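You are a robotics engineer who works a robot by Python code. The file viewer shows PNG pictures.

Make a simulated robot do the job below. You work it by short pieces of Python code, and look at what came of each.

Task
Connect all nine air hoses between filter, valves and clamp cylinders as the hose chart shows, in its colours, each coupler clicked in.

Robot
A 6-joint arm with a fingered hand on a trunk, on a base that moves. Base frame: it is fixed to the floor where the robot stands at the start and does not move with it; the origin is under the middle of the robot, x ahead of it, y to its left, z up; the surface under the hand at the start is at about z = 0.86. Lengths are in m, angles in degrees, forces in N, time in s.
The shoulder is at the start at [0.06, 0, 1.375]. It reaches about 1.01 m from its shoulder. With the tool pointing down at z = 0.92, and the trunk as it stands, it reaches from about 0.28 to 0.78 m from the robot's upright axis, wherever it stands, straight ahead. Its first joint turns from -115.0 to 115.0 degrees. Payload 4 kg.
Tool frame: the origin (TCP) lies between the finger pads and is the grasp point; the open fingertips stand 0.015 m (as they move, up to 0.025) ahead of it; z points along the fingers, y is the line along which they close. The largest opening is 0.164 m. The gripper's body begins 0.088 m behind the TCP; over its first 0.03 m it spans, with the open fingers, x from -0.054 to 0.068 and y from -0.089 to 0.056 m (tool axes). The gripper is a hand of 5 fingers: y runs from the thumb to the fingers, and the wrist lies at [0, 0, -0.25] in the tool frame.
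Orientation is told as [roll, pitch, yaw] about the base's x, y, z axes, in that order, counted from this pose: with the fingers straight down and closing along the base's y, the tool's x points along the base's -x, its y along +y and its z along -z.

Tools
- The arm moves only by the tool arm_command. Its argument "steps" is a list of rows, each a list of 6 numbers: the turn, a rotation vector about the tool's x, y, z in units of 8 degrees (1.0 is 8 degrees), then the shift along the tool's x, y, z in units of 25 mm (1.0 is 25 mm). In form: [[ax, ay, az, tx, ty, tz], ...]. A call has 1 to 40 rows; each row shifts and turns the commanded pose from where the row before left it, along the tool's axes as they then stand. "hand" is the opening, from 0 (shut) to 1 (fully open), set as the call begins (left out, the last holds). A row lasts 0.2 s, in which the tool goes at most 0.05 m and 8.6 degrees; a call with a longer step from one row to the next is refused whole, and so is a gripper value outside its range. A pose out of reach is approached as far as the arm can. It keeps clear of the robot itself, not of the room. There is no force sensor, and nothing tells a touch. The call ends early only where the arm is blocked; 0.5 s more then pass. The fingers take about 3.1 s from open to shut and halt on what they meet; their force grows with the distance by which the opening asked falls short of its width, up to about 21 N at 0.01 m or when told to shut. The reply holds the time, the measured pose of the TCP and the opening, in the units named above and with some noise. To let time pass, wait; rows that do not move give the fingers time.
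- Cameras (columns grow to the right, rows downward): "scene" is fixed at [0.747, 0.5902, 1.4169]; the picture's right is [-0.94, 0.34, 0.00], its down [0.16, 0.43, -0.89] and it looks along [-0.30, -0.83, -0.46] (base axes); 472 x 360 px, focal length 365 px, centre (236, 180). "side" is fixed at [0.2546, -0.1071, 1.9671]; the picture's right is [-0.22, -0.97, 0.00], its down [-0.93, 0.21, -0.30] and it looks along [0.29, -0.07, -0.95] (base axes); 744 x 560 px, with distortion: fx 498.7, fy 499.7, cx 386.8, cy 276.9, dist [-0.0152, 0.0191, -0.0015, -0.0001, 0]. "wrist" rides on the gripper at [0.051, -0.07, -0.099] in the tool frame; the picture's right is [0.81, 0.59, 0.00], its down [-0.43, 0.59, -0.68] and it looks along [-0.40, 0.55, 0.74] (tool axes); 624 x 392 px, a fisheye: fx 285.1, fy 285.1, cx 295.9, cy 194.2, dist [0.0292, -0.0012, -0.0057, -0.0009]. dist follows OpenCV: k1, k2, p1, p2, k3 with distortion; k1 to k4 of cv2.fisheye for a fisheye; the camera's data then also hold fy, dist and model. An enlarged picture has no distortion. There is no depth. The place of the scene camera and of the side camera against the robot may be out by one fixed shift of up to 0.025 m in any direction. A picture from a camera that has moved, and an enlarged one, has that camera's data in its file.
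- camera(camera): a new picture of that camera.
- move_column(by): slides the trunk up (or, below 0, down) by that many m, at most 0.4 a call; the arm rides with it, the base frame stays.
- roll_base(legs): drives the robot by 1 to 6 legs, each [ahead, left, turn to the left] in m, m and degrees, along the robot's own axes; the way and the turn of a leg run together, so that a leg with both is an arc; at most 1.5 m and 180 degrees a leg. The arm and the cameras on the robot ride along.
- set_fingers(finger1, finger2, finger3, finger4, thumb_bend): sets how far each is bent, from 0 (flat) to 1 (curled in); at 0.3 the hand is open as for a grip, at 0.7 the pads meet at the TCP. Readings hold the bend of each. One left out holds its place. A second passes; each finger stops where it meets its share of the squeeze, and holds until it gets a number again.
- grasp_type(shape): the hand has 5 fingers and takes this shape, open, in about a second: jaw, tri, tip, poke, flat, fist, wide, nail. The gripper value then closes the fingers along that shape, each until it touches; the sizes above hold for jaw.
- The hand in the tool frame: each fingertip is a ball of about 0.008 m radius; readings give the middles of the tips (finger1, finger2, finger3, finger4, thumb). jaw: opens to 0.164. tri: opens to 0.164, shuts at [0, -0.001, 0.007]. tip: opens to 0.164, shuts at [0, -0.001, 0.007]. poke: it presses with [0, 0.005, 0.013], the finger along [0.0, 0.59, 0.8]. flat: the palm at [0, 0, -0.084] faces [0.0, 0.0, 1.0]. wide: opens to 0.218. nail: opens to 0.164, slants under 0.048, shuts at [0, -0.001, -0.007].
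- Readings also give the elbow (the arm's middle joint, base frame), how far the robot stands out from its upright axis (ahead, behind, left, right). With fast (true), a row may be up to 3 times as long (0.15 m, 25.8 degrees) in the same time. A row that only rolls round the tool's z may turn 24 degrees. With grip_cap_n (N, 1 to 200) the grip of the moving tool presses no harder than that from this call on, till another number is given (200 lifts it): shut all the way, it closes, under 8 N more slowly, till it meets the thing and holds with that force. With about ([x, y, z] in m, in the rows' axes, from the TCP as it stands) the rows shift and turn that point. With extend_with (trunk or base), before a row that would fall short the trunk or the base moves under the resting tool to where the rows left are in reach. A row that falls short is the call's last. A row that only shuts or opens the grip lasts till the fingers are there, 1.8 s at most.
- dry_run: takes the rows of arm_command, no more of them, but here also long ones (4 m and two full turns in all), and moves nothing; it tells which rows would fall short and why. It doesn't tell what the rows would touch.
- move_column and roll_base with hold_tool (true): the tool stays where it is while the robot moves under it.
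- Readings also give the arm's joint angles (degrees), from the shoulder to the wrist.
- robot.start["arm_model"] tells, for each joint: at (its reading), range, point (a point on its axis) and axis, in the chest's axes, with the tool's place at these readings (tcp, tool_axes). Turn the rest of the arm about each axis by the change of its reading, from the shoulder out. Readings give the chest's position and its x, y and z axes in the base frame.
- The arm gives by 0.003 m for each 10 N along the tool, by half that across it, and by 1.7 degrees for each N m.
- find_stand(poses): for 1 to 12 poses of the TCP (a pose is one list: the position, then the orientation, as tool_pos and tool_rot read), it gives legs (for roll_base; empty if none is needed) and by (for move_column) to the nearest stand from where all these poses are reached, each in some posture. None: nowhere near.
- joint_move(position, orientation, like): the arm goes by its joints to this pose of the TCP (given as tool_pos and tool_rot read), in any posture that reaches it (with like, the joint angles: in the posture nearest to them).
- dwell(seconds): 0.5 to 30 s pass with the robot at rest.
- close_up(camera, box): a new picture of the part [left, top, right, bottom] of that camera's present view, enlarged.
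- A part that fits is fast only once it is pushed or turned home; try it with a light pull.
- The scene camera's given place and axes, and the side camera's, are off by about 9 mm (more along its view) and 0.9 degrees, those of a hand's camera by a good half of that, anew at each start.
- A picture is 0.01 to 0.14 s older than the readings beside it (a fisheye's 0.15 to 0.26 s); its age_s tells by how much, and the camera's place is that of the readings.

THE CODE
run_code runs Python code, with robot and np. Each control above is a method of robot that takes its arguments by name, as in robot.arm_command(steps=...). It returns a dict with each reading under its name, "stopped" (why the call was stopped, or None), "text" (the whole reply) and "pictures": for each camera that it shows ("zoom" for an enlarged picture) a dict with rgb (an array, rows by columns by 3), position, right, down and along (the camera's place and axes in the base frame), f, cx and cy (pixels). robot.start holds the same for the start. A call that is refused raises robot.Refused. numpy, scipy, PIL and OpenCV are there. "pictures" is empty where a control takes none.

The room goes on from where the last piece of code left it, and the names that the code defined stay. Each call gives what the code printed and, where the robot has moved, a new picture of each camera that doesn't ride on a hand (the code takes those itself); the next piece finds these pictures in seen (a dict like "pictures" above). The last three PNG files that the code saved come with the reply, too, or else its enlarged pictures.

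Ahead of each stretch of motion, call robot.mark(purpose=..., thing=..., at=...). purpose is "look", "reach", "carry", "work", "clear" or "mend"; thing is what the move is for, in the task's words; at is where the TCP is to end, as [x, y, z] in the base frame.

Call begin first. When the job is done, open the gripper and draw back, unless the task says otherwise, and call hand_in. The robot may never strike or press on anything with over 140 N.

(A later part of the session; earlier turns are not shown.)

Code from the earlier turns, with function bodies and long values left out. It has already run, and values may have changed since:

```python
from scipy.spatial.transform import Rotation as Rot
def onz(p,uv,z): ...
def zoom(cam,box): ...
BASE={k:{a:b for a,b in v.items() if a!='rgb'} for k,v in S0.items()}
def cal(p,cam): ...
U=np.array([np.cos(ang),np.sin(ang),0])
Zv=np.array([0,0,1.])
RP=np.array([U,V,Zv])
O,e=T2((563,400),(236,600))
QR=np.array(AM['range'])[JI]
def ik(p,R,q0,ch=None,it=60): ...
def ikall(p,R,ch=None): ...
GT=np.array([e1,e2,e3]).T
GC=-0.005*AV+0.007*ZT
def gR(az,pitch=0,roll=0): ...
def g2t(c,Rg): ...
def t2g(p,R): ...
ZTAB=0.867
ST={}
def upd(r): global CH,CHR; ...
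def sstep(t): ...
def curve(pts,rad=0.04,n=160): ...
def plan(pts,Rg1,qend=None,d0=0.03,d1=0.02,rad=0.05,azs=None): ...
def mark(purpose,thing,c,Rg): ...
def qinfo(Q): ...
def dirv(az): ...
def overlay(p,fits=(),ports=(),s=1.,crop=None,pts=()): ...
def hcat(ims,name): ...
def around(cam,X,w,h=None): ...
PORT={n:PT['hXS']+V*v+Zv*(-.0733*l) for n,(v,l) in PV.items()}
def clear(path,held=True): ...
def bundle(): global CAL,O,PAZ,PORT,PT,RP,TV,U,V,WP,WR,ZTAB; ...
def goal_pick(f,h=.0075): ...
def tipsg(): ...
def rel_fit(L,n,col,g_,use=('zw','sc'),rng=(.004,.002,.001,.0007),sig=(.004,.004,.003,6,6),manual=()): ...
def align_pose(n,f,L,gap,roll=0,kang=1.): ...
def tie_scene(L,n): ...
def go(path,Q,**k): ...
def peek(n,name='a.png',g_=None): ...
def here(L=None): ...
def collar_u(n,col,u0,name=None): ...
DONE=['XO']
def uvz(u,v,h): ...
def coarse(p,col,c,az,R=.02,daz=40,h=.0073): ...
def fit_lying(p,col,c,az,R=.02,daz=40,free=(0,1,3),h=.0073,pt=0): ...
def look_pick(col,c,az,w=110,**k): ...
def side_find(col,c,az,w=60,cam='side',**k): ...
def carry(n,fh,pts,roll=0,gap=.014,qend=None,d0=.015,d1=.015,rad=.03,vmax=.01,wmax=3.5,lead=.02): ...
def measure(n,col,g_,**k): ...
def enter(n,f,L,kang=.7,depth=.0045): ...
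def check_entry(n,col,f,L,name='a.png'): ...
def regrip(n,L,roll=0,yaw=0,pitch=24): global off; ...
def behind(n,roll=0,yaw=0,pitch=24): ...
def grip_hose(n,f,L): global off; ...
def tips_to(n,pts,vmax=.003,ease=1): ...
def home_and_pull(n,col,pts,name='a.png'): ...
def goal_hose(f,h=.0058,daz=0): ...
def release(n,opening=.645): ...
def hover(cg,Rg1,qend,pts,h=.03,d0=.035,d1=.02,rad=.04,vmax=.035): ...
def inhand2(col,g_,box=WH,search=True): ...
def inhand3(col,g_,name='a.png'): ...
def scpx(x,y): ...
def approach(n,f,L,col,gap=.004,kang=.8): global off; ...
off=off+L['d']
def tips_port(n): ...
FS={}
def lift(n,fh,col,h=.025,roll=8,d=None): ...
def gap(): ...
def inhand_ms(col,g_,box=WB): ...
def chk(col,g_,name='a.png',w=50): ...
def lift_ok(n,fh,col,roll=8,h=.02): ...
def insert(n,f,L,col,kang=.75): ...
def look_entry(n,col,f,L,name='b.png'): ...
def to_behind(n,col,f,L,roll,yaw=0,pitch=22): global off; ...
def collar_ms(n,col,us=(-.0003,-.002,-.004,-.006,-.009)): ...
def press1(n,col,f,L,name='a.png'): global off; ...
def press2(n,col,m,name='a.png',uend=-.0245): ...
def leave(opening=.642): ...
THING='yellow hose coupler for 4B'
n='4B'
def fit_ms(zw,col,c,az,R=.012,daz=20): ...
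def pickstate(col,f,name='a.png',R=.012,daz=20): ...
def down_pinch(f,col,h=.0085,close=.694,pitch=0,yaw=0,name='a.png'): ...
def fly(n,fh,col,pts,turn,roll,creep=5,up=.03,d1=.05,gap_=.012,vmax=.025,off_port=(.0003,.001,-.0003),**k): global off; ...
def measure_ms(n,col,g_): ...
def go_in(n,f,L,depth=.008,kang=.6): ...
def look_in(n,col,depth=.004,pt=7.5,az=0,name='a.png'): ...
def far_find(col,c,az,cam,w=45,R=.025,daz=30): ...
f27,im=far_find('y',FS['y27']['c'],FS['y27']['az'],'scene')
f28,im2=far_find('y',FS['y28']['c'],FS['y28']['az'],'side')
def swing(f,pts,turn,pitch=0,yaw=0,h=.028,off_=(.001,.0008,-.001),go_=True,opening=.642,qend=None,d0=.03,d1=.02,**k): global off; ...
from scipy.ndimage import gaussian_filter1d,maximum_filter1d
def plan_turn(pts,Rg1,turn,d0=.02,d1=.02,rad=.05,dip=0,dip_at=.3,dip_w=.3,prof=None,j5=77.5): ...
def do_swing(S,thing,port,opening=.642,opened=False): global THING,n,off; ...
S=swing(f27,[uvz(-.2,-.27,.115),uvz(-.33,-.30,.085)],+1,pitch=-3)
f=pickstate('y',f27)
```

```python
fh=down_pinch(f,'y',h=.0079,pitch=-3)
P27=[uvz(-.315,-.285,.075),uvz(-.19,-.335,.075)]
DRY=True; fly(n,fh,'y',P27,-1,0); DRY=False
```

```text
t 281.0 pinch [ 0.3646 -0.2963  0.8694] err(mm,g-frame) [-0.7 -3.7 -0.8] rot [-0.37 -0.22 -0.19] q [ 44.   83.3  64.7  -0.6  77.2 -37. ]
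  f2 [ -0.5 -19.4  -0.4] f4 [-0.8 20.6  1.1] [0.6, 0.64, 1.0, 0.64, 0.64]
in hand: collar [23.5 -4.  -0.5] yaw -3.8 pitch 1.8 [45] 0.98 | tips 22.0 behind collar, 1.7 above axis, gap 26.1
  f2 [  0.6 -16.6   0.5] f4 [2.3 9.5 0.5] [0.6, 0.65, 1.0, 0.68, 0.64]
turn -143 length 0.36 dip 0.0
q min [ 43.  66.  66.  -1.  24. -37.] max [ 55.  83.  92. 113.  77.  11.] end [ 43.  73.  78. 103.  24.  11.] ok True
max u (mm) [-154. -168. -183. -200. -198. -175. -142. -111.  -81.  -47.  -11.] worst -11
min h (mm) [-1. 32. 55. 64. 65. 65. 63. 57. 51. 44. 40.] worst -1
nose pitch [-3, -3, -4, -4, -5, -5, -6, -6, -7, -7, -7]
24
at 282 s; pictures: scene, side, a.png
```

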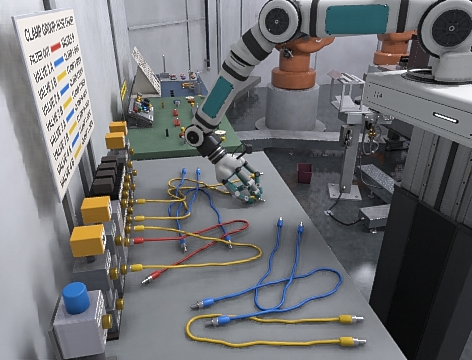

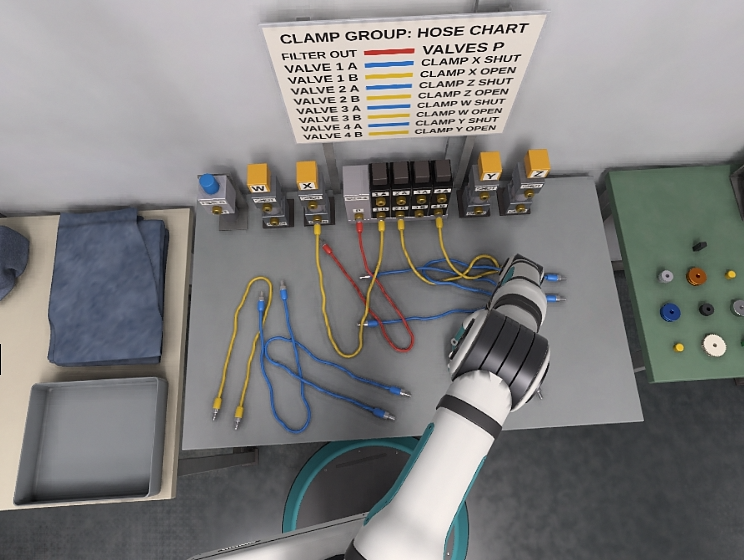

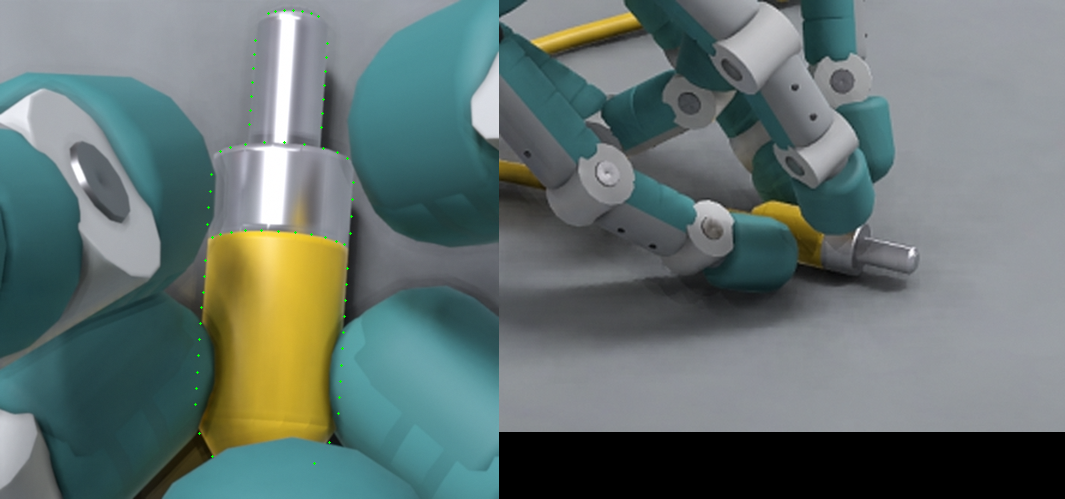

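```python
fh,ok=lift_ok(n,fh,'y',roll=0)
if ok: f,L=fly(n,fh,'y',P27,-1,0,up=.015)
```

```text
t 283.4 pinch [ 0.3635 -0.2975  0.889 ] err(mm,g-frame) [-0.7 -2.  -1.2] rot [-0.32 -0.1  -0.23] q [ 44.1  80.1  67.8  -0.7  77.1 -37. ]
in hand: collar [23.3 -2.8 -3.3] yaw -1.5 pitch 4.5 [46] 0.96 | tips 21.8 behind collar, 4.9 above axis, gap 28.0
  f2 [  0.8 -16.5  -1.2] f4 [ 1.5 11.3  0.9] [0.6, 0.65, 1.0, 0.68, 0.64]
turn -145 length 0.35 dip 0.0
q min [ 42.  65.  69.  -1.  21. -37.] max [ 54.  80.  92. 112.  77.  17.] end [42. 71. 79. 99. 21. 17.] ok True
t 288.8 pinch [ 0.6533 -0.4098  0.9157] err(mm,g-frame) [2.1 0.9 1.3] rot [ 0.12 -0.36  0.17] q [41.7 71.4 78.4 99.6 20.8 16.5]
  f2 [  1.3 -16.8  -2. ] f4 [ 1.9 10.   1.9] [0.6, 0.64, 1.0, 0.69, 0.64]
gap 27.0
scene tie [0.4 0.  0.2] 21 0.06
cam shift [1.  0.1 0.3] slide 1.3 | tip u,v,z [-10.2  -4.8   3.1] yaw -6.4 pitch 3.2 sd [0.05 0.05 0.07 0.23 0.41 0.62] [42, 26] 1.0 | in hand [23.7 -6.1  0.2] -8.0 12.7
at 289 s; pictures: scene, side, b.png, a.png
```

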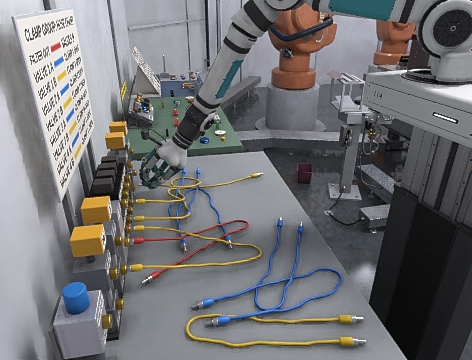

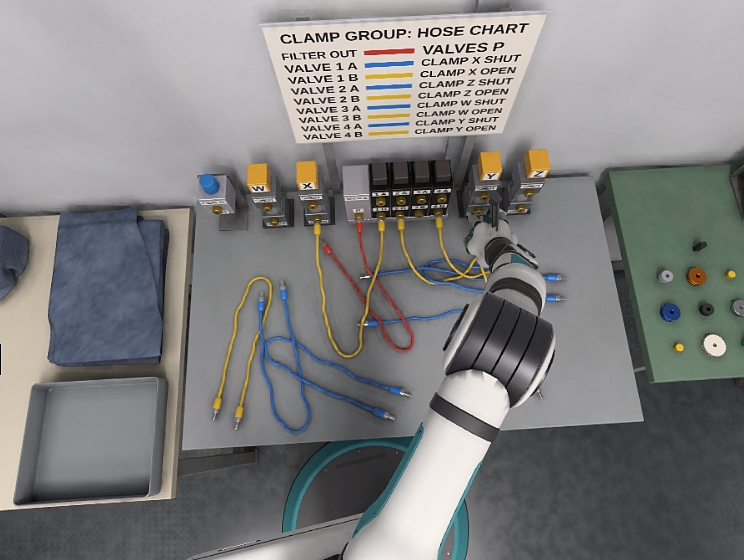

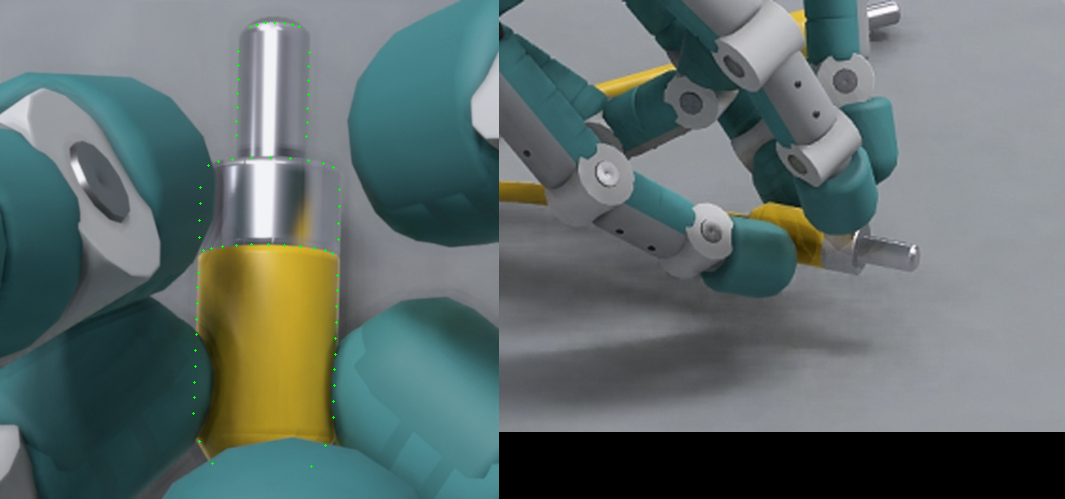

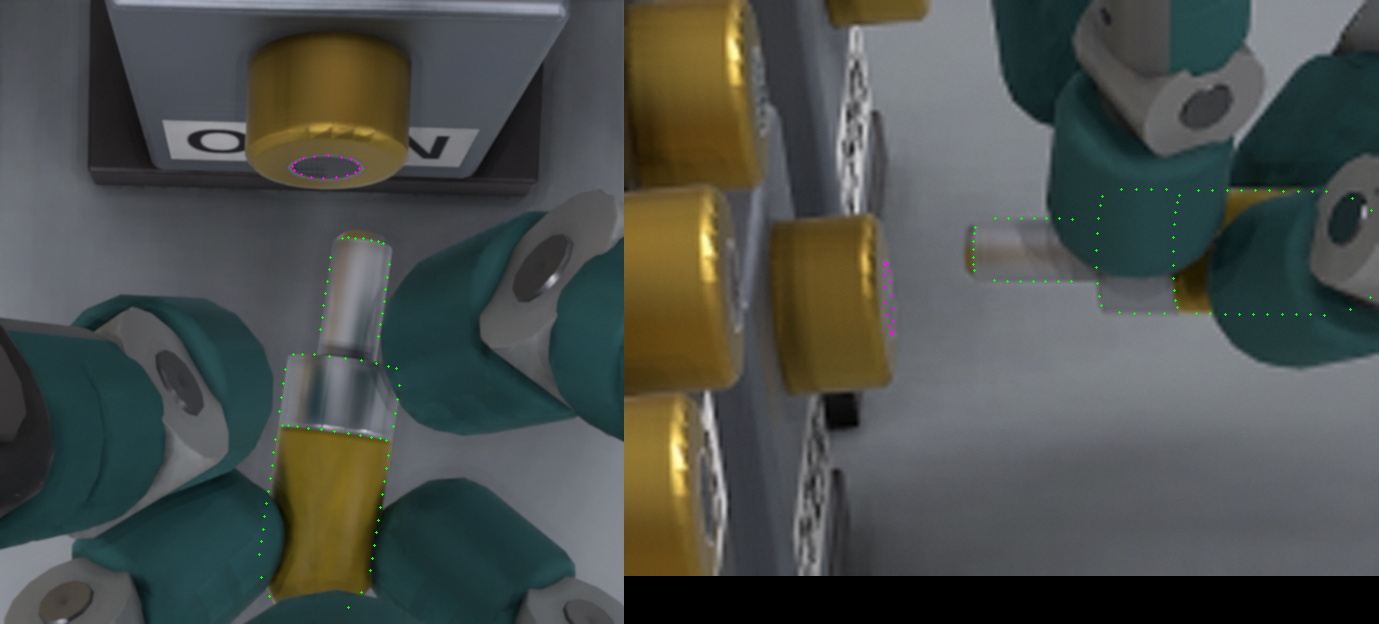

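```python
f,L,good=insert(n,f,L,'y',kang=.5)
```

```text
t 290.1 pinch [ 0.66   -0.4081  0.9129] err(mm,g-frame) [2.6 0.9 0.7] rot [-0.08  0.09 -0.08] q [41.4 72.5 75.2 86.6 21.2 27.2]
  f2 [  1.3 -16.8  -2. ] f4 [ 1.9 10.   1.9] [0.6, 0.64, 1.0, 0.69, 0.64]
scene tie [0.4 0.  0.2] 21 0.09
cam shift [ 0.2 -0.3  0.1] slide 1.7 | tip u,v,z [-3.8 -0.6 -0.1] yaw -3.8 pitch 1.5 sd [0.05 0.04 0.09 0.24 0.49 0.64] [40, 18] 0.98 | in hand [23.8 -6.3  0.1] -8.6 12.5
t 291.6 pinch [ 0.6708 -0.4105  0.913 ] err(mm,g-frame) [2.2 1.1 0.1] rot [ 0.12 -0.21 -0.26] q [41.1 74.  71.1 77.5 22.4 35.3]
  f2 [  0.8 -16.5  -2.5] f4 [1.3 9.4 1.4] [0.6, 0.64, 1.0, 0.69, 0.64]
entry: collar u -10.4 [11]
at 292 s; pictures: scene, side, a.png, b.png
```

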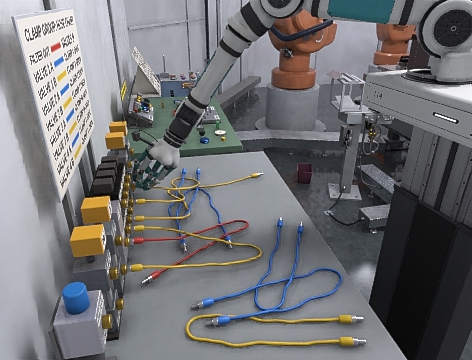

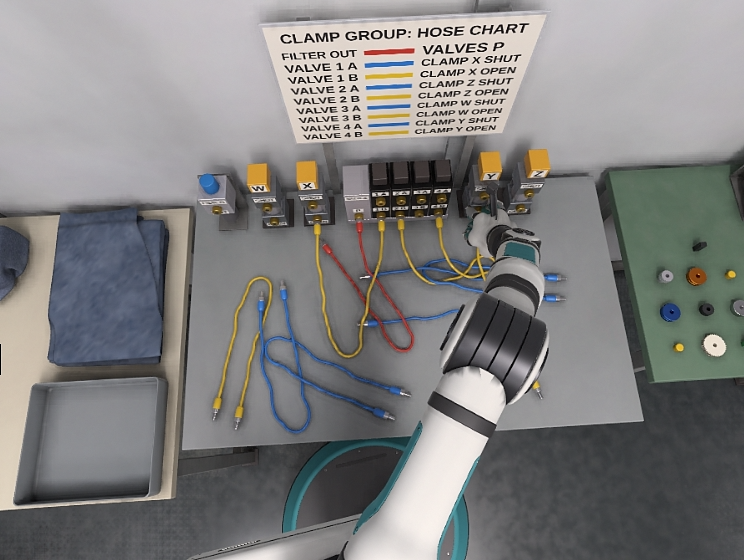

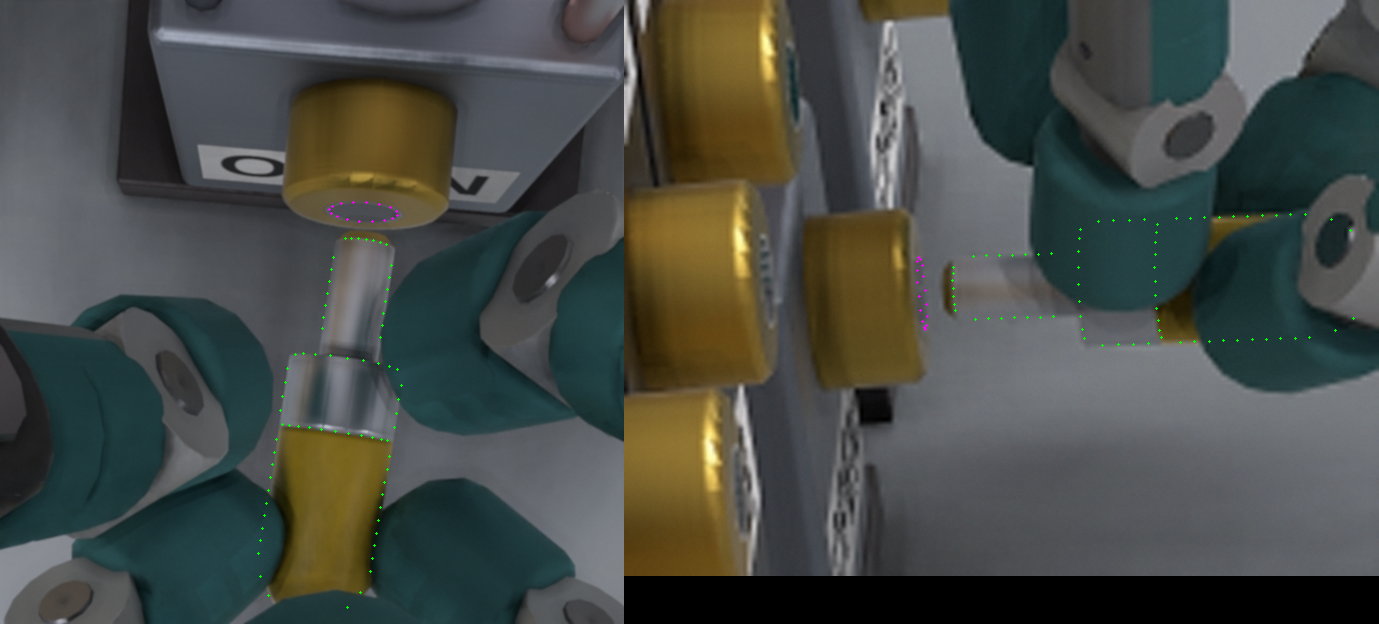

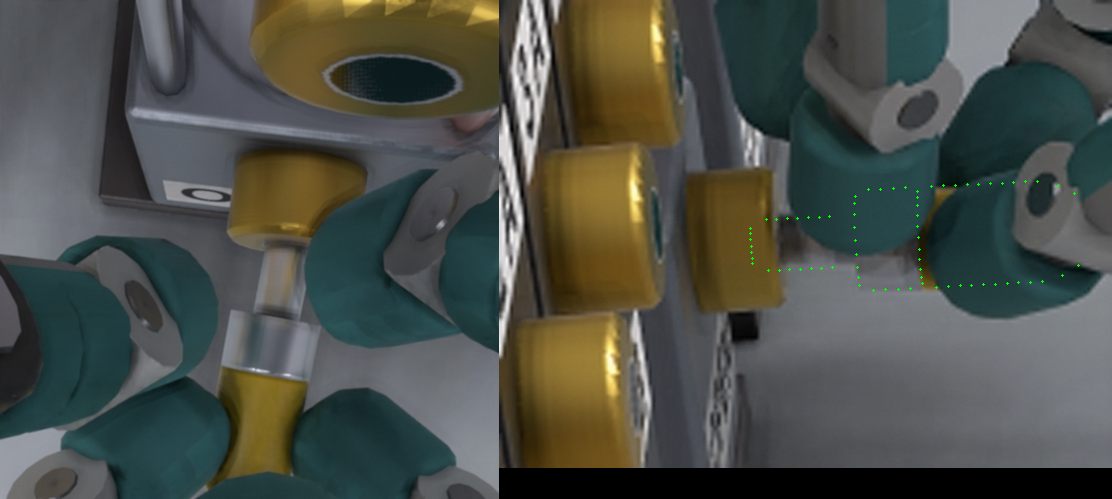

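```python
def to_behind(n,col,f,L,roll,yaw=0,pitch=22):
    global off
    off=off+L['d']; L['d']=np.zeros(3)
    upd(robot.set_fingers(finger2=.638,finger4=.638))
    Rg1=gR(PAZ,0,roll)@gR(yaw,pitch); cg=PORT[n]-U*.0535-Zv*.0073
    cc,Rg=t2g(ST['cp'],ST['cR']); path,Q=plan([cc*.5+(cg-off)*.5+Zv*.002,cg-off],Rg1,d0=.003,d1=.002,rad=.015); qinfo(Q)
    go(path,Q,vmax=.008,wmax=5); tips_port(n)
    return look_in(n,col,name='b.png')
f,L=to_behind(n,'y',f,L,roll=0)
if f['good']: m,u,g=press1(n,'y',f,L)
```

```text
q min [ 41.  74.  71.  77.  23. -24.] max [ 47.  84.  80. 137.  57.  36.] end [ 47.  84.  79. 137.  57. -24.] ok True
t 295.1 pinch [ 0.6483 -0.4099  0.9014] err(mm,g-frame) [ 2.3  2.1 -0.8] rot [-0.03 -0.12  0.05] q [ 46.6  84.4  78.7 137.5  57.2 -24.1]
   tips mid (reading) [-53.3   1.4  -9.5] f2 [-53.3 -19.3  -9.1] f4 [-53.4  22.   -9.8]
cam shift [0.1 0.9 0. ] collar [-11.1   1.5  -1.1] rear [-43.2   4.2  -4.5] yaw -4.8 pitch 6.0 [29, 33] 0.91 miss 0.6
correction [0.9 4.  1.2]
t 295.8 pinch [ 0.6494 -0.4052  0.9025] err(mm,g-frame) [ 1.6  2.9 -0.7] rot [ 0.01 -0.12  0.15] q [ 46.1  84.1  79.3 138.1  57.3 -24.4]
   tips mid (reading) [-51.7   6.4  -4.8] f2 [-51.5  -3.9  -4.9] f4 [-51.8  16.8  -4.7]
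t 299.1 pinch [ 0.6618 -0.4142  0.9062] err(mm,g-frame) [-6.8  1.2 -0.7] rot [ 0.34  0.33 -0.12] q [ 45.5  84.3  76.6 137.5  54.8 -22.1]
  f2 [ 2.8 -9.2  2.4] f4 [2.3 9.5 2.3] [0.6, 0.69, 1.0, 0.69, 0.64]
   tips mid (reading) [-37.   -0.6   0.5] f2 [-36.8  -9.9   0.6] f4 [-37.2   8.8   0.5]
   collar u 0.1 pitch -1.4 [25] give [-6.1  1.3 -3.2]
at 299 s; pictures: scene, side, b.png, a.png
```

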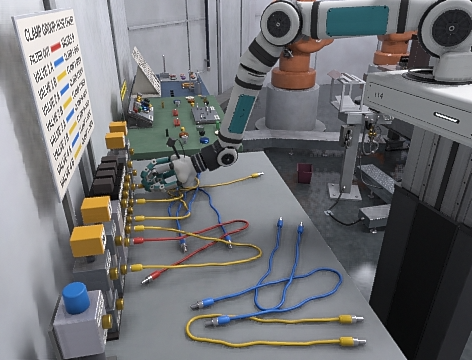

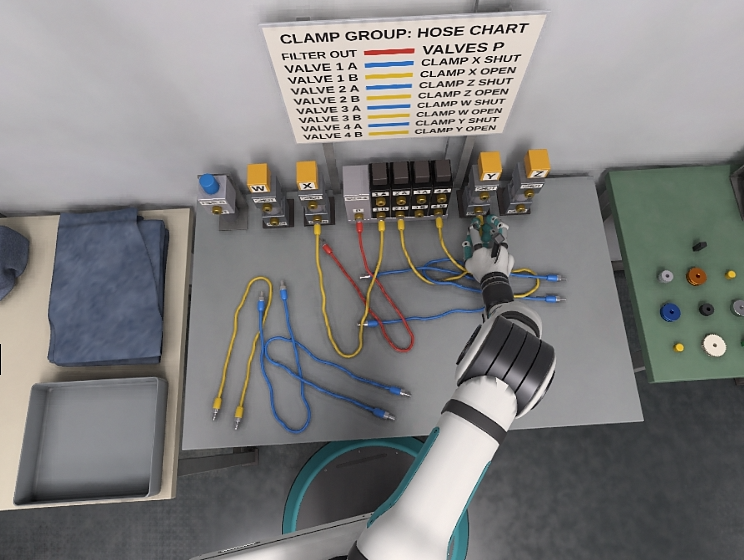

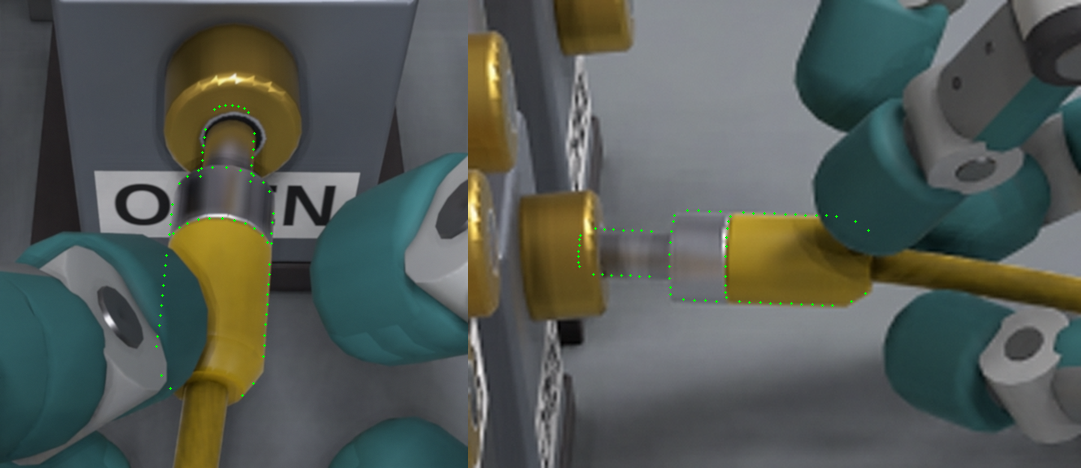

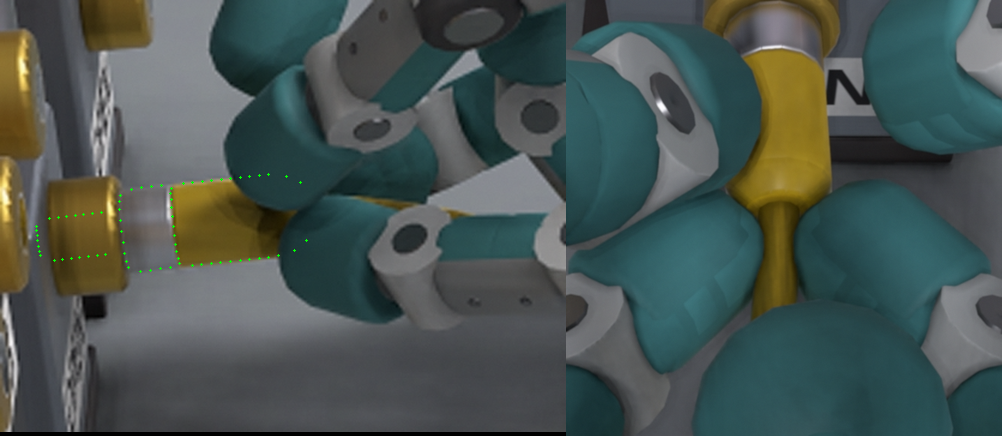

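```python
print(press2(n,'y',m,uend=-.025))
```

```text
t 300.0 pinch [ 0.6656 -0.4149  0.9082] err(mm,g-frame) [-7.3  1.   1.1] rot [ 0.34  0.25 -0.16] q [ 45.3  84.3  76.2 137.7  54.4 -21.9]
  f2 [-0.5 -8.3  0.7] f4 [0.1 9.8 0.1] [0.6, 0.69, 1.0, 0.69, 0.64]
   tips mid (reading) [-34.9  -0.1  -0.3] f2 [-35.3  -9.1  -0.2] f4 [-34.6   9.   -0.4]
   collar u 0.3 pitch 0.1 [26] give [-7.2  1.  -1.7]
t 301.4 pinch [ 0.6566 -0.412   0.9067] err(mm,g-frame) [ 3.6  2.4 -2.8] rot [ 0.19 -0.15  0.03] q [ 46.1  83.8  78.4 137.6  56.5 -23.3]
   tips mid (reading) [-42.5   1.5  -0.3] f2 [-43.   -8.8   0.2] f4 [-42.1  11.9  -0.7]
   collar u 0.4 pitch 0.4 [27] give [ 4.4  2.4 -1.3]
True
at 301 s; pictures: scene, side, a.png
```

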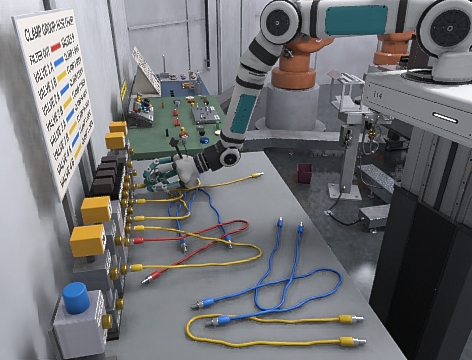

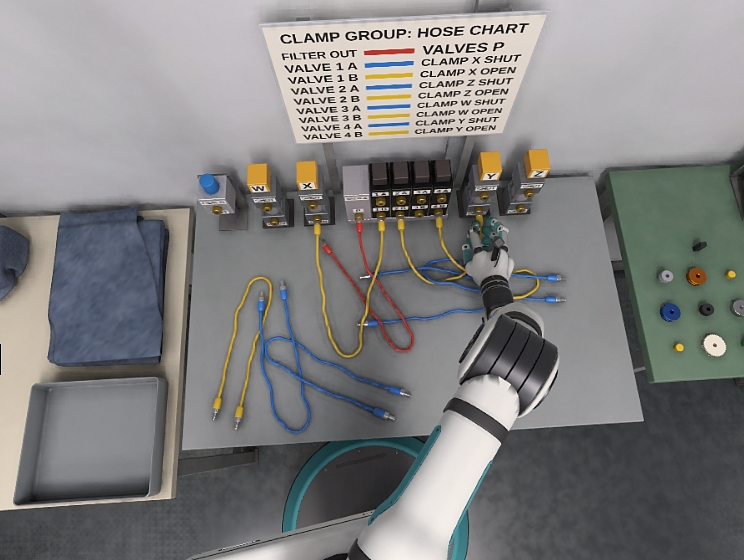

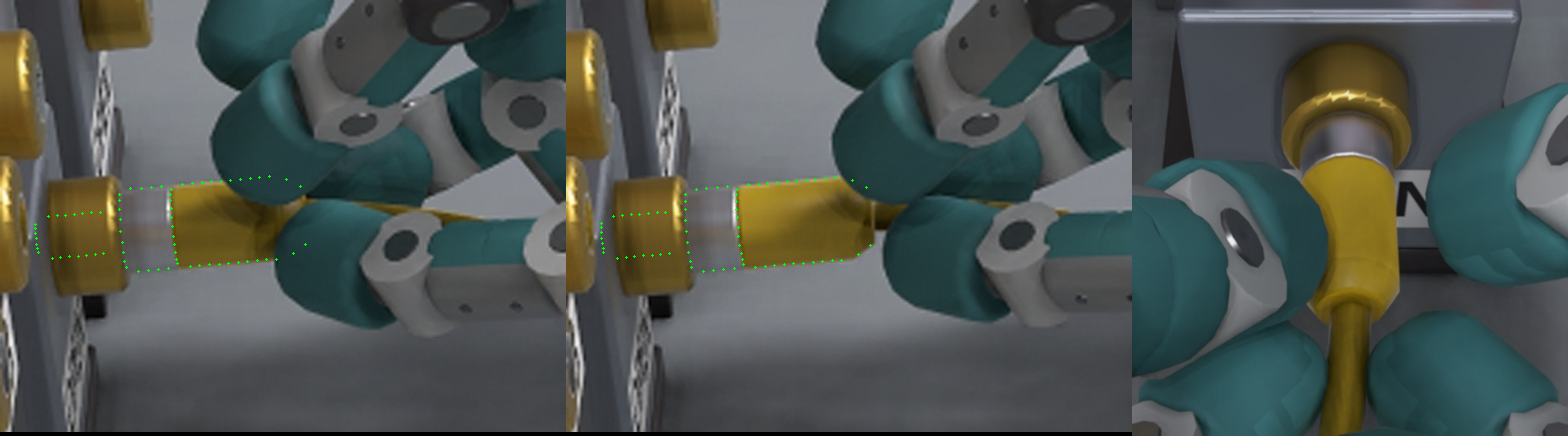

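```python
DONE.append('YO')
f28,im=far_find('y',f28['c'],f28['az'],'scene'); hcat([im,overlay(cal(zoom('side',[400,230,600,380]),'side'),s=1.0)],'a.png')
print(ikall(*g2t(*goal_pick(f28))))
for ro in (0,-10,-20,-25,-30):
    print(ro,[tuple(ikall(*g2t(PORT['ZO']-U*.03,gR(PAZ,0,ro)@gR(ya,p_)))[1][0][3:].astype(int)) for p_,ya in ((0,0),(-10,0),(-10,-8),(-10,8))],'push',ikall(*g2t(PORT['ZO']-U*.04,gR(PAZ,0,ro)@gR(0,22)))[1])
```

```text
y collar uv [-0.4136 -0.4677] az 187.5 [48] 0.92
[(array([ 44.,  83.,  67., -39.,  69., -61.]), True), (array([ 44.,  83.,  67., 141., -69., 119.]), True)]
0 [(np.int64(-84), np.int64(-29), np.int64(-162)), (np.int64(-115), np.int64(-25), np.int64(-131)), (np.int64(-108), np.int64(-18), np.int64(-131)), (np.int64(-121), np.int64(-32), np.int64(-132))] push (array([ 54.,  90.,  61., -57., -51., 170.]), True)
-10 [(np.int64(-64), np.int64(-24), np.int64(172)), (np.int64(-96), np.int64(-15), np.int64(-154)), (np.int64(-71), np.int64(-10), np.int64(-172)), (np.int64(-111), np.int64(-21), np.int64(-147))] push (array([ 53.,  89.,  64., -51., -51., 155.]), True)
-20 [(np.int64(-39), np.int64(-24), np.int64(142)), (np.int64(-42), np.int64(-10), np.int64(148)), (np.int64(-6), np.int64(-12), np.int64(120)), (np.int64(-83), np.int64(-11), np.int64(-179))] push (array([ 51.,  89.,  66., -44., -51., 141.]), True)
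-25 [(np.int64(-27), np.int64(-25), np.int64(128)), (np.int64(-13), np.int64(-12), np.int64(117)), (np.int64(10), np.int64(-16), np.int64(102)), (np.int64(-51), np.int64(-9), np.int64(148))] push (array([ 51.,  89.,  67., -41., -52., 134.]), True)
-30 [(np.int64(-17), np.int64(-27), np.int64(116)), (np.int64(5), np.int64(-15), np.int64(97)), (np.int64(18), np.int64(-21), np.int64(92)), (np.int64(-17), np.int64(-10), np.int64(112))] push (array([ 50.,  89.,  67., -37., -53., 127.]), True)
at 301 s; pictures: a.png
```

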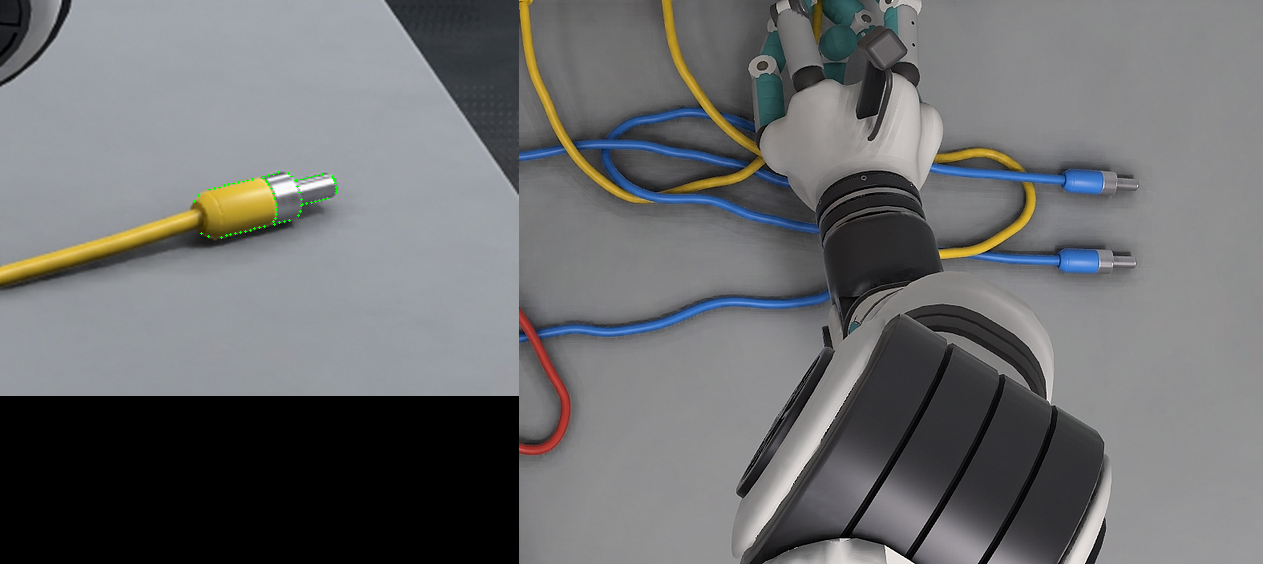

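```python
S=swing(f28,[uvz(-.2,-.38,.12),uvz(-.35,-.42,.09)],+1,pitch=0)
do_swing(S,'yellow hose coupler for clamp Z OPEN','ZO'); f=pickstate('y',f28)
hcat([overlay(cal(zoom('scene',[120,150,280,230]),'scene'),s=2.2)],'b.png')
```

```text
turn 197 length 0.41 dip 41.3
q min [ 44.  56.  68. -39.  30. -78.] max [ 59.  84.  99. 137.  69.   8.] end [ 44.  79.  72. -39.  69. -61.] ok True
max u (mm) [ -28.  -43.  -73. -107. -134. -161. -183. -212. -246. -278. -165.] worst -28
min h (mm) [ 30.  65.  87.  98. 105. 105.  98.  91.  78.  56.  28.] worst 28
nose pitch [22, 22, 19, 10, -12, -28, -33, -35, -37, -37, 0]
t 310.5 pinch [ 0.2999 -0.4347  0.8974] err(mm,g-frame) [-2.8 -1.2 -1.6] rot [-0.13  0.27  0.  ] q [ 43.9  78.7  71.4 -38.3  69.2 -60.6]
  f2 [ -1.6 -19.9  -1. ] f4 [-0.5 18.4 -1.3] [0.6, 0.64, 1.0, 0.64, 0.64]
y collar uv [-0.4135 -0.4726] az 187.7 [39] 0.98
pinch goal in hand frame [  1.4   4.7 -29. ] daz 0.1 | hand higher than thought: camera -2.5 reading -0.6
at 310 s; pictures: scene, side, a.png, b.png
```

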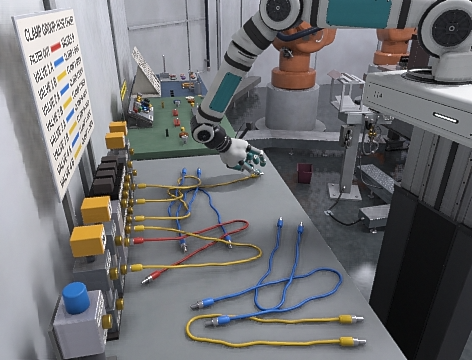

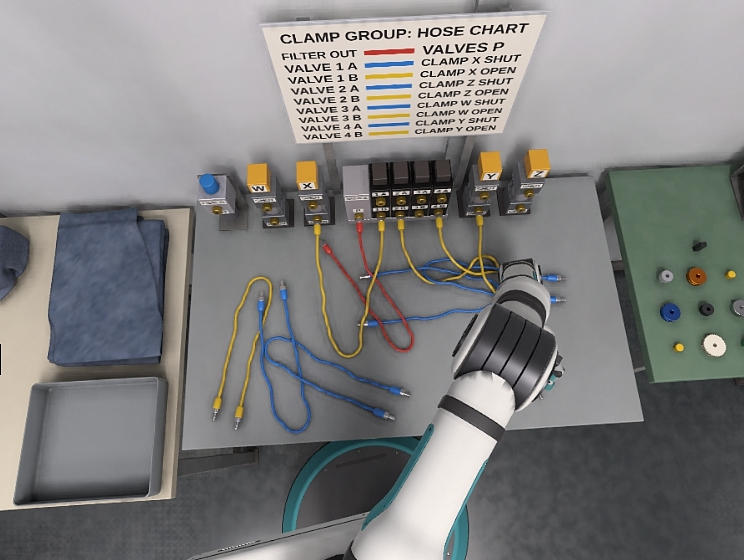

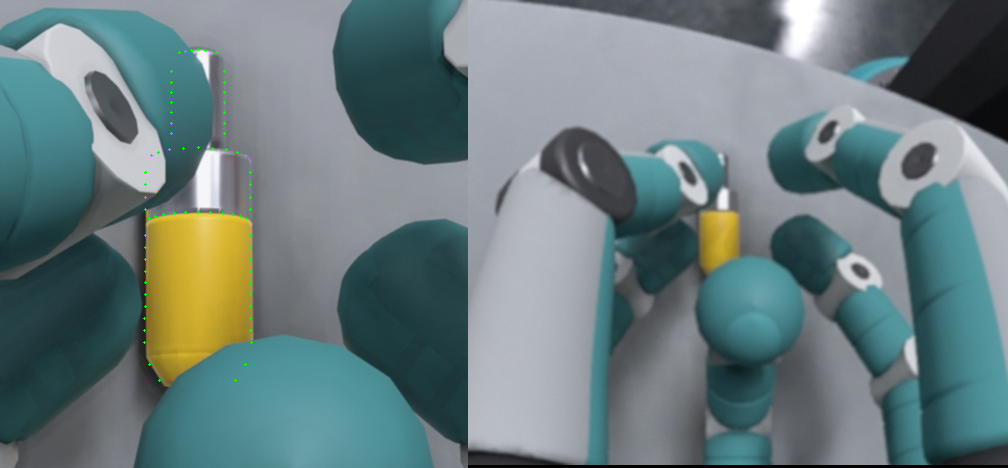

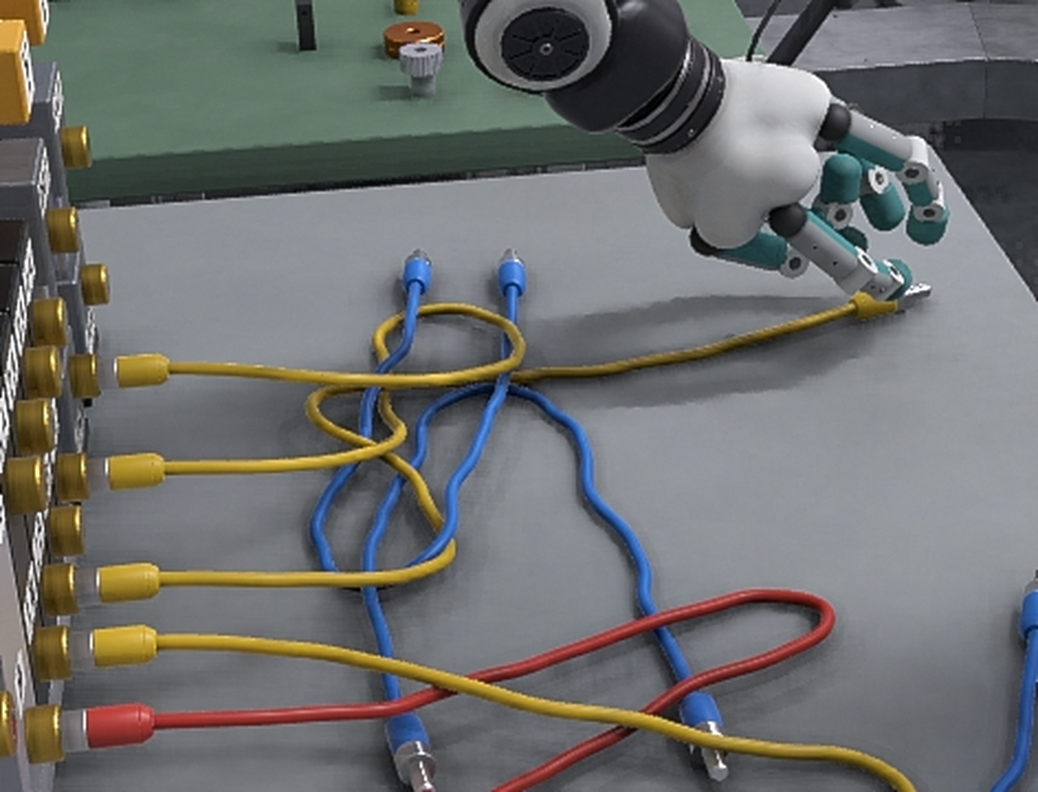

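```python
def plan_turn(pts,Rg1,turn,d0=.02,d1=.02,rad=.05,dip=0,dip_at=.3,dip_w=.3,prof=None,j5=77.5):
    c0,Rg0=t2g(ST['cp'],ST['cR']); C,s=curve([c0]+list(pts),rad); L=s[-1]
    x=np.clip((s-d0)/max(L-d0-d1,1e-6),0,1); b=.35*sstep(x)+.65*x
    if prof is not None: b=gaussian_filter1d(np.interp(x,*prof),3,mode='nearest'); b=(b-b[0])/(b[-1]-b[0])
    a0=np.arctan2(Rg0[1,0],Rg0[0,0]); a1=np.arctan2(Rg1[1,0],Rg1[0,0]); da=(a1-a0+np.pi)%(2*np.pi)-np.pi
    if turn*da<0: da+=turn*2*np.pi
    Rz=lambda a:Rot.from_rotvec(Zv*a).as_matrix(); A0=Rz(-a0)@Rg0; A1=Rz(-a1)@Rg1; rv=Rot.from_matrix(A1@A0.T).as_rotvec()
    dp=np.zeros(len(C)); i=np.arange(len(C)); win=np.clip(np.minimum(i,i[::-1])/10,0,1)
    for it in range(12):
        out=[];Q=[];E=[];q=ST['q'].copy()
        for c,t,d in zip(C,b,dp):
            R=Rz(a0+da*t)@gR(0,-d)@Rot.from_rotvec(rv*t).as_matrix()@A0@GT.T; q2,e=ik(c-R@GC,R,q,it=25); out.append((c-R@GC,R))
            bad=e>1e-3 or np.abs(q2-q).max()>40 or q2[2]<20
            if not bad: q=q2
            Q.append(q.copy()); E.append(bad)
        Q=np.array(Q); E=np.array(E); ex=np.clip(np.abs(Q[:,4])-j5,0,6)
        if E.any(): k=np.argmax(E); ex[k:]=0; ex[k:k+10]=6
        if ex[8:-8].max()<.4 and not E.any(): break
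        dp=dp+gaussian_filter1d(maximum_filter1d(ex,25),7)*.6*win
    assert not E.any(),'no IK'
    print('turn %.0f length %.2f dip %.1f'%(np.degrees(da),L,dp.max())); return out,Q
fh=down_pinch(f,'y',h=.0083)
P28=[uvz(-.385,-.37,.08),uvz(-.26,-.355,.09),uvz(-.13,-.455,.08)]
DRY=True; fly(n,fh,'y',P28,-1,0,prof=([0,.25,.5,.8,1],[0,.22,.6,.93,1])); DRY=False
```

```text
t 311.9 pinch [ 0.2995 -0.4388  0.8686] err(mm,g-frame) [-3.3 -1.8 -3.3] rot [-0.13  0.28 -0.13] q [ 44.3  83.1  66.6 -38.4  69.4 -61. ]
  f2 [  0.  -18.8  -0.4] f4 [-0.5 18.4 -1.3] [0.6, 0.64, 1.0, 0.64, 0.64]
in hand: collar [24.   0.5 -2.4] yaw -2.1 pitch -1.0 [42] 0.87 | tips 21.4 behind collar, 1.8 above axis, gap 26.0
  f2 [  1.7 -10.6   1.1] f4 [ 3.5 15.1 -1.6] [0.6, 0.68, 1.0, 0.65, 0.64]
turn -195 length 0.49 dip 5.4
q min [ 45.  66.  62. -39.  29. -61.] max [61. 83. 89. 94. 78. 25.] end [51. 80. 62. 85. 29. 25.] ok True
max u (mm) [-165. -162. -174. -190. -228. -211. -171. -138.  -98.  -56.  -11.] worst -11
min h (mm) [ 1. 38. 58. 72. 77. 79. 77. 74. 68. 53. 41.] worst 1
nose pitch [0, -3, -5, -7, -7, -4, -3, -4, -4, -4, -4]
32
at 313 s; pictures: scene, side, a.png
```

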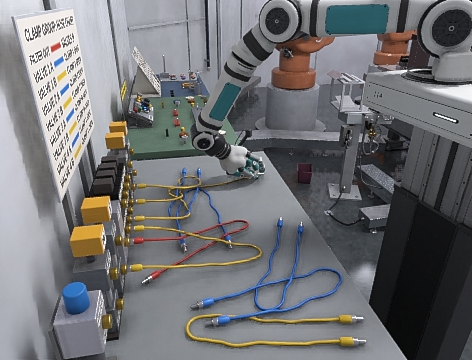

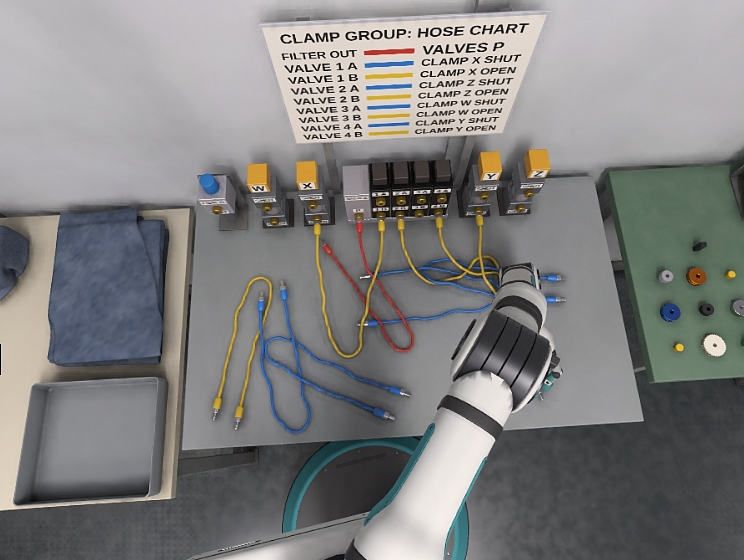

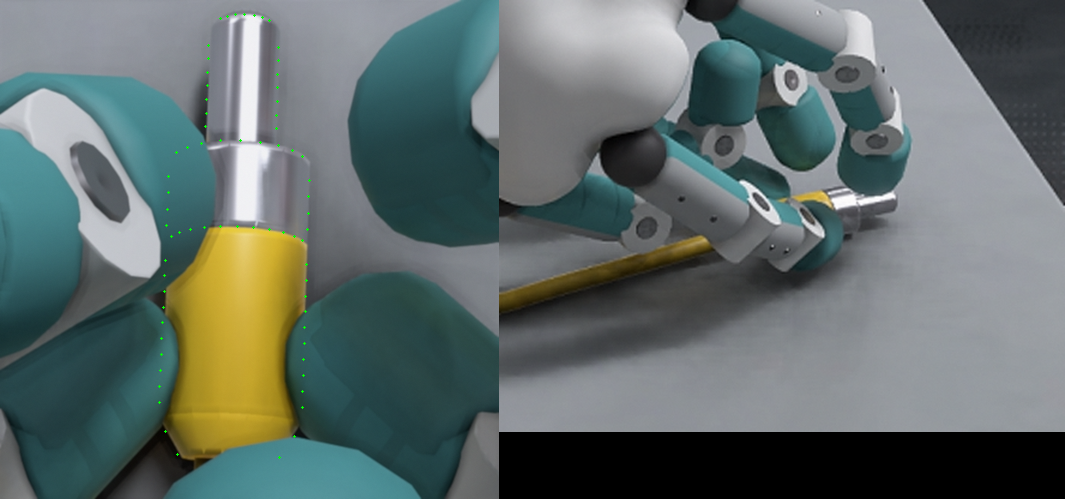

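```python
fh,ok=lift_ok(n,fh,'y',roll=0)
if ok: f,L=fly(n,fh,'y',P28,-1,0,up=.015,creep=7,prof=([0,.25,.5,.8,1],[0,.22,.6,.93,1]),off_port=(.0013,.001,0))
```

```text
t 314.3 pinch [ 0.2997 -0.44    0.8893] err(mm,g-frame) [-3.3 -0.7 -2.6] rot [0.09 0.28 0.01] q [ 44.3  80.   69.7 -38.5  69.3 -61. ]
in hand: collar [23.1 -0.7 -5. ] yaw -4.7 pitch -0.3 [40] 0.91 | tips 21.8 behind collar, 3.7 above axis, gap 25.6
  f2 [  1.5 -11.8  -1.5] f4 [ 1.4 13.9 -0.9] [0.6, 0.67, 1.0, 0.65, 0.64]
turn -192 length 0.47 dip 5.1
q min [ 45.  66.  60. -39.  30. -61.] max [60. 80. 86. 84. 78. 35.] end [51. 80. 60. 74. 30. 35.] ok True
t 321.1 pinch [ 0.6362 -0.5098  0.9136] err(mm,g-frame) [ 3.1  2.7 -0.4] rot [ 0.08 -0.3   0.1 ] q [50.7 80.1 60.  75.1 29.9 33.7]
  f2 [  0.4 -10.3   0.8] f4 [-0.1  4.3  2.4] [0.6, 0.68, 1.0, 0.72, 0.64]
gap 14.7
scene tie [0.5 0.  0.2] 21 0.02
cam shift [-0.  -0.1 -0. ] slide 0.0 | tip u,v,z [-13.3  -4.3  -0.1] yaw -6.7 pitch 0.3 sd [1.03 3.97 2.99 5.96 5.97 2.5 ] [0, 1] 1.0 | in hand [21.8 -3.1 -3.2] -11.4 7.0
at 321 s; pictures: scene, side, b.png, a.png
```

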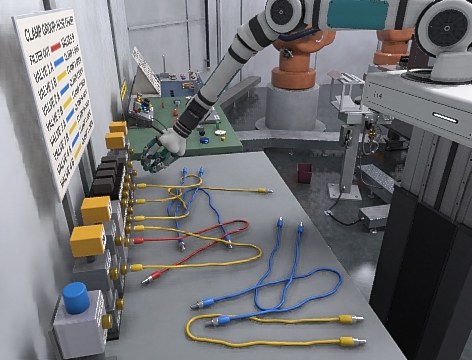

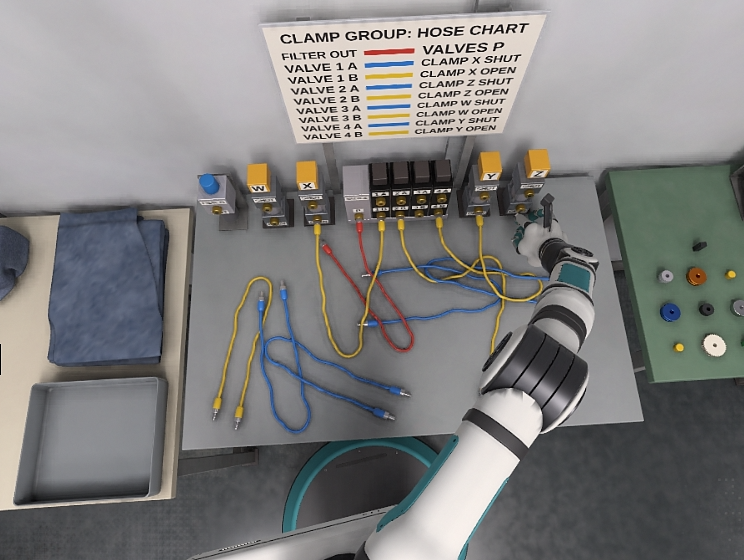

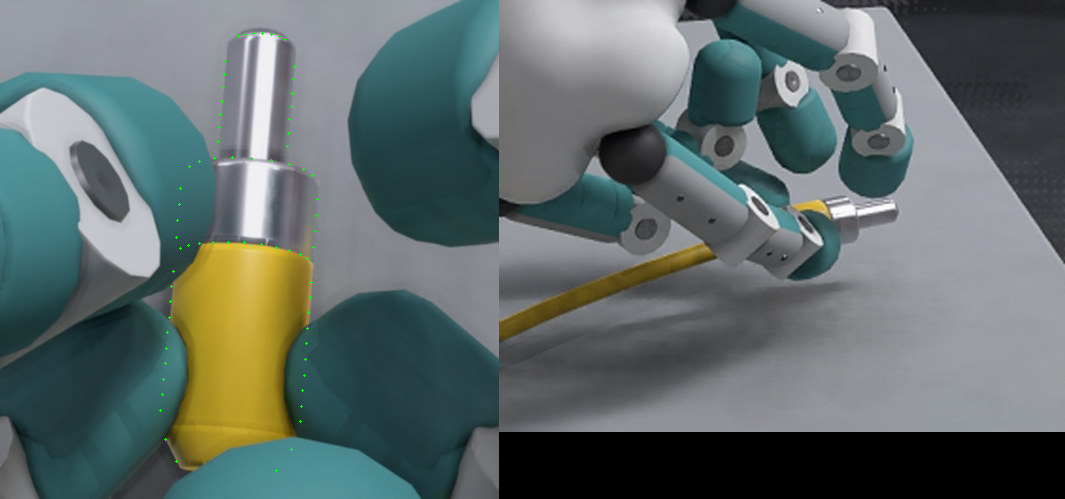

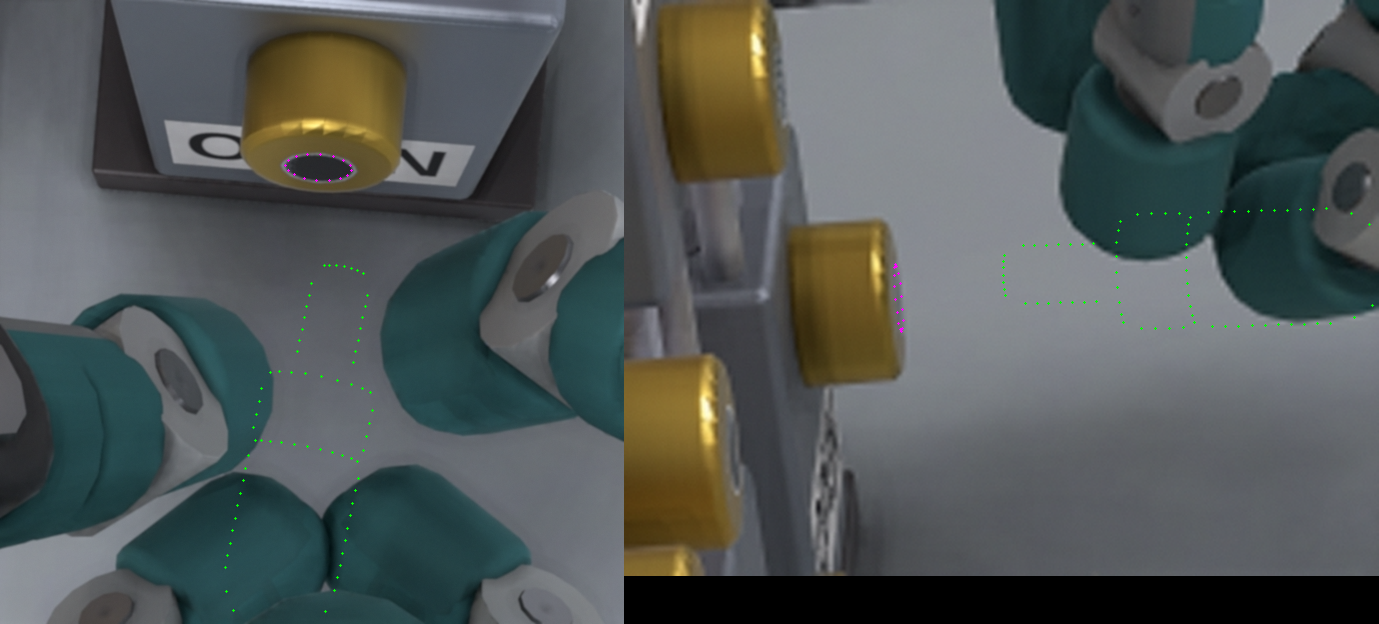

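```python
hcat([overlay(cal(zoom('side',[390,225,590,375]),'side'),s=1.7)],'a.png')
hcat([overlay(cal(zoom('scene',[120,150,290,235]),'scene'),s=2.4)],'b.png')
b=cal(dict(BASE['scene']),'scene'); c=onz(b,(267,191),ZTAB+.0073)[0]; print(RP@(c-O))
f28,im=far_find('y',c,160,'scene',R=.03,daz=40); hcat([im],'c.png')
```

```text
[-0.4074 -0.3467 -0.1152]
y collar uv [-0.4107 -0.343 ] az 147.4 [50] 0.87
at 321 s; pictures: a.png, b.png, c.png
```

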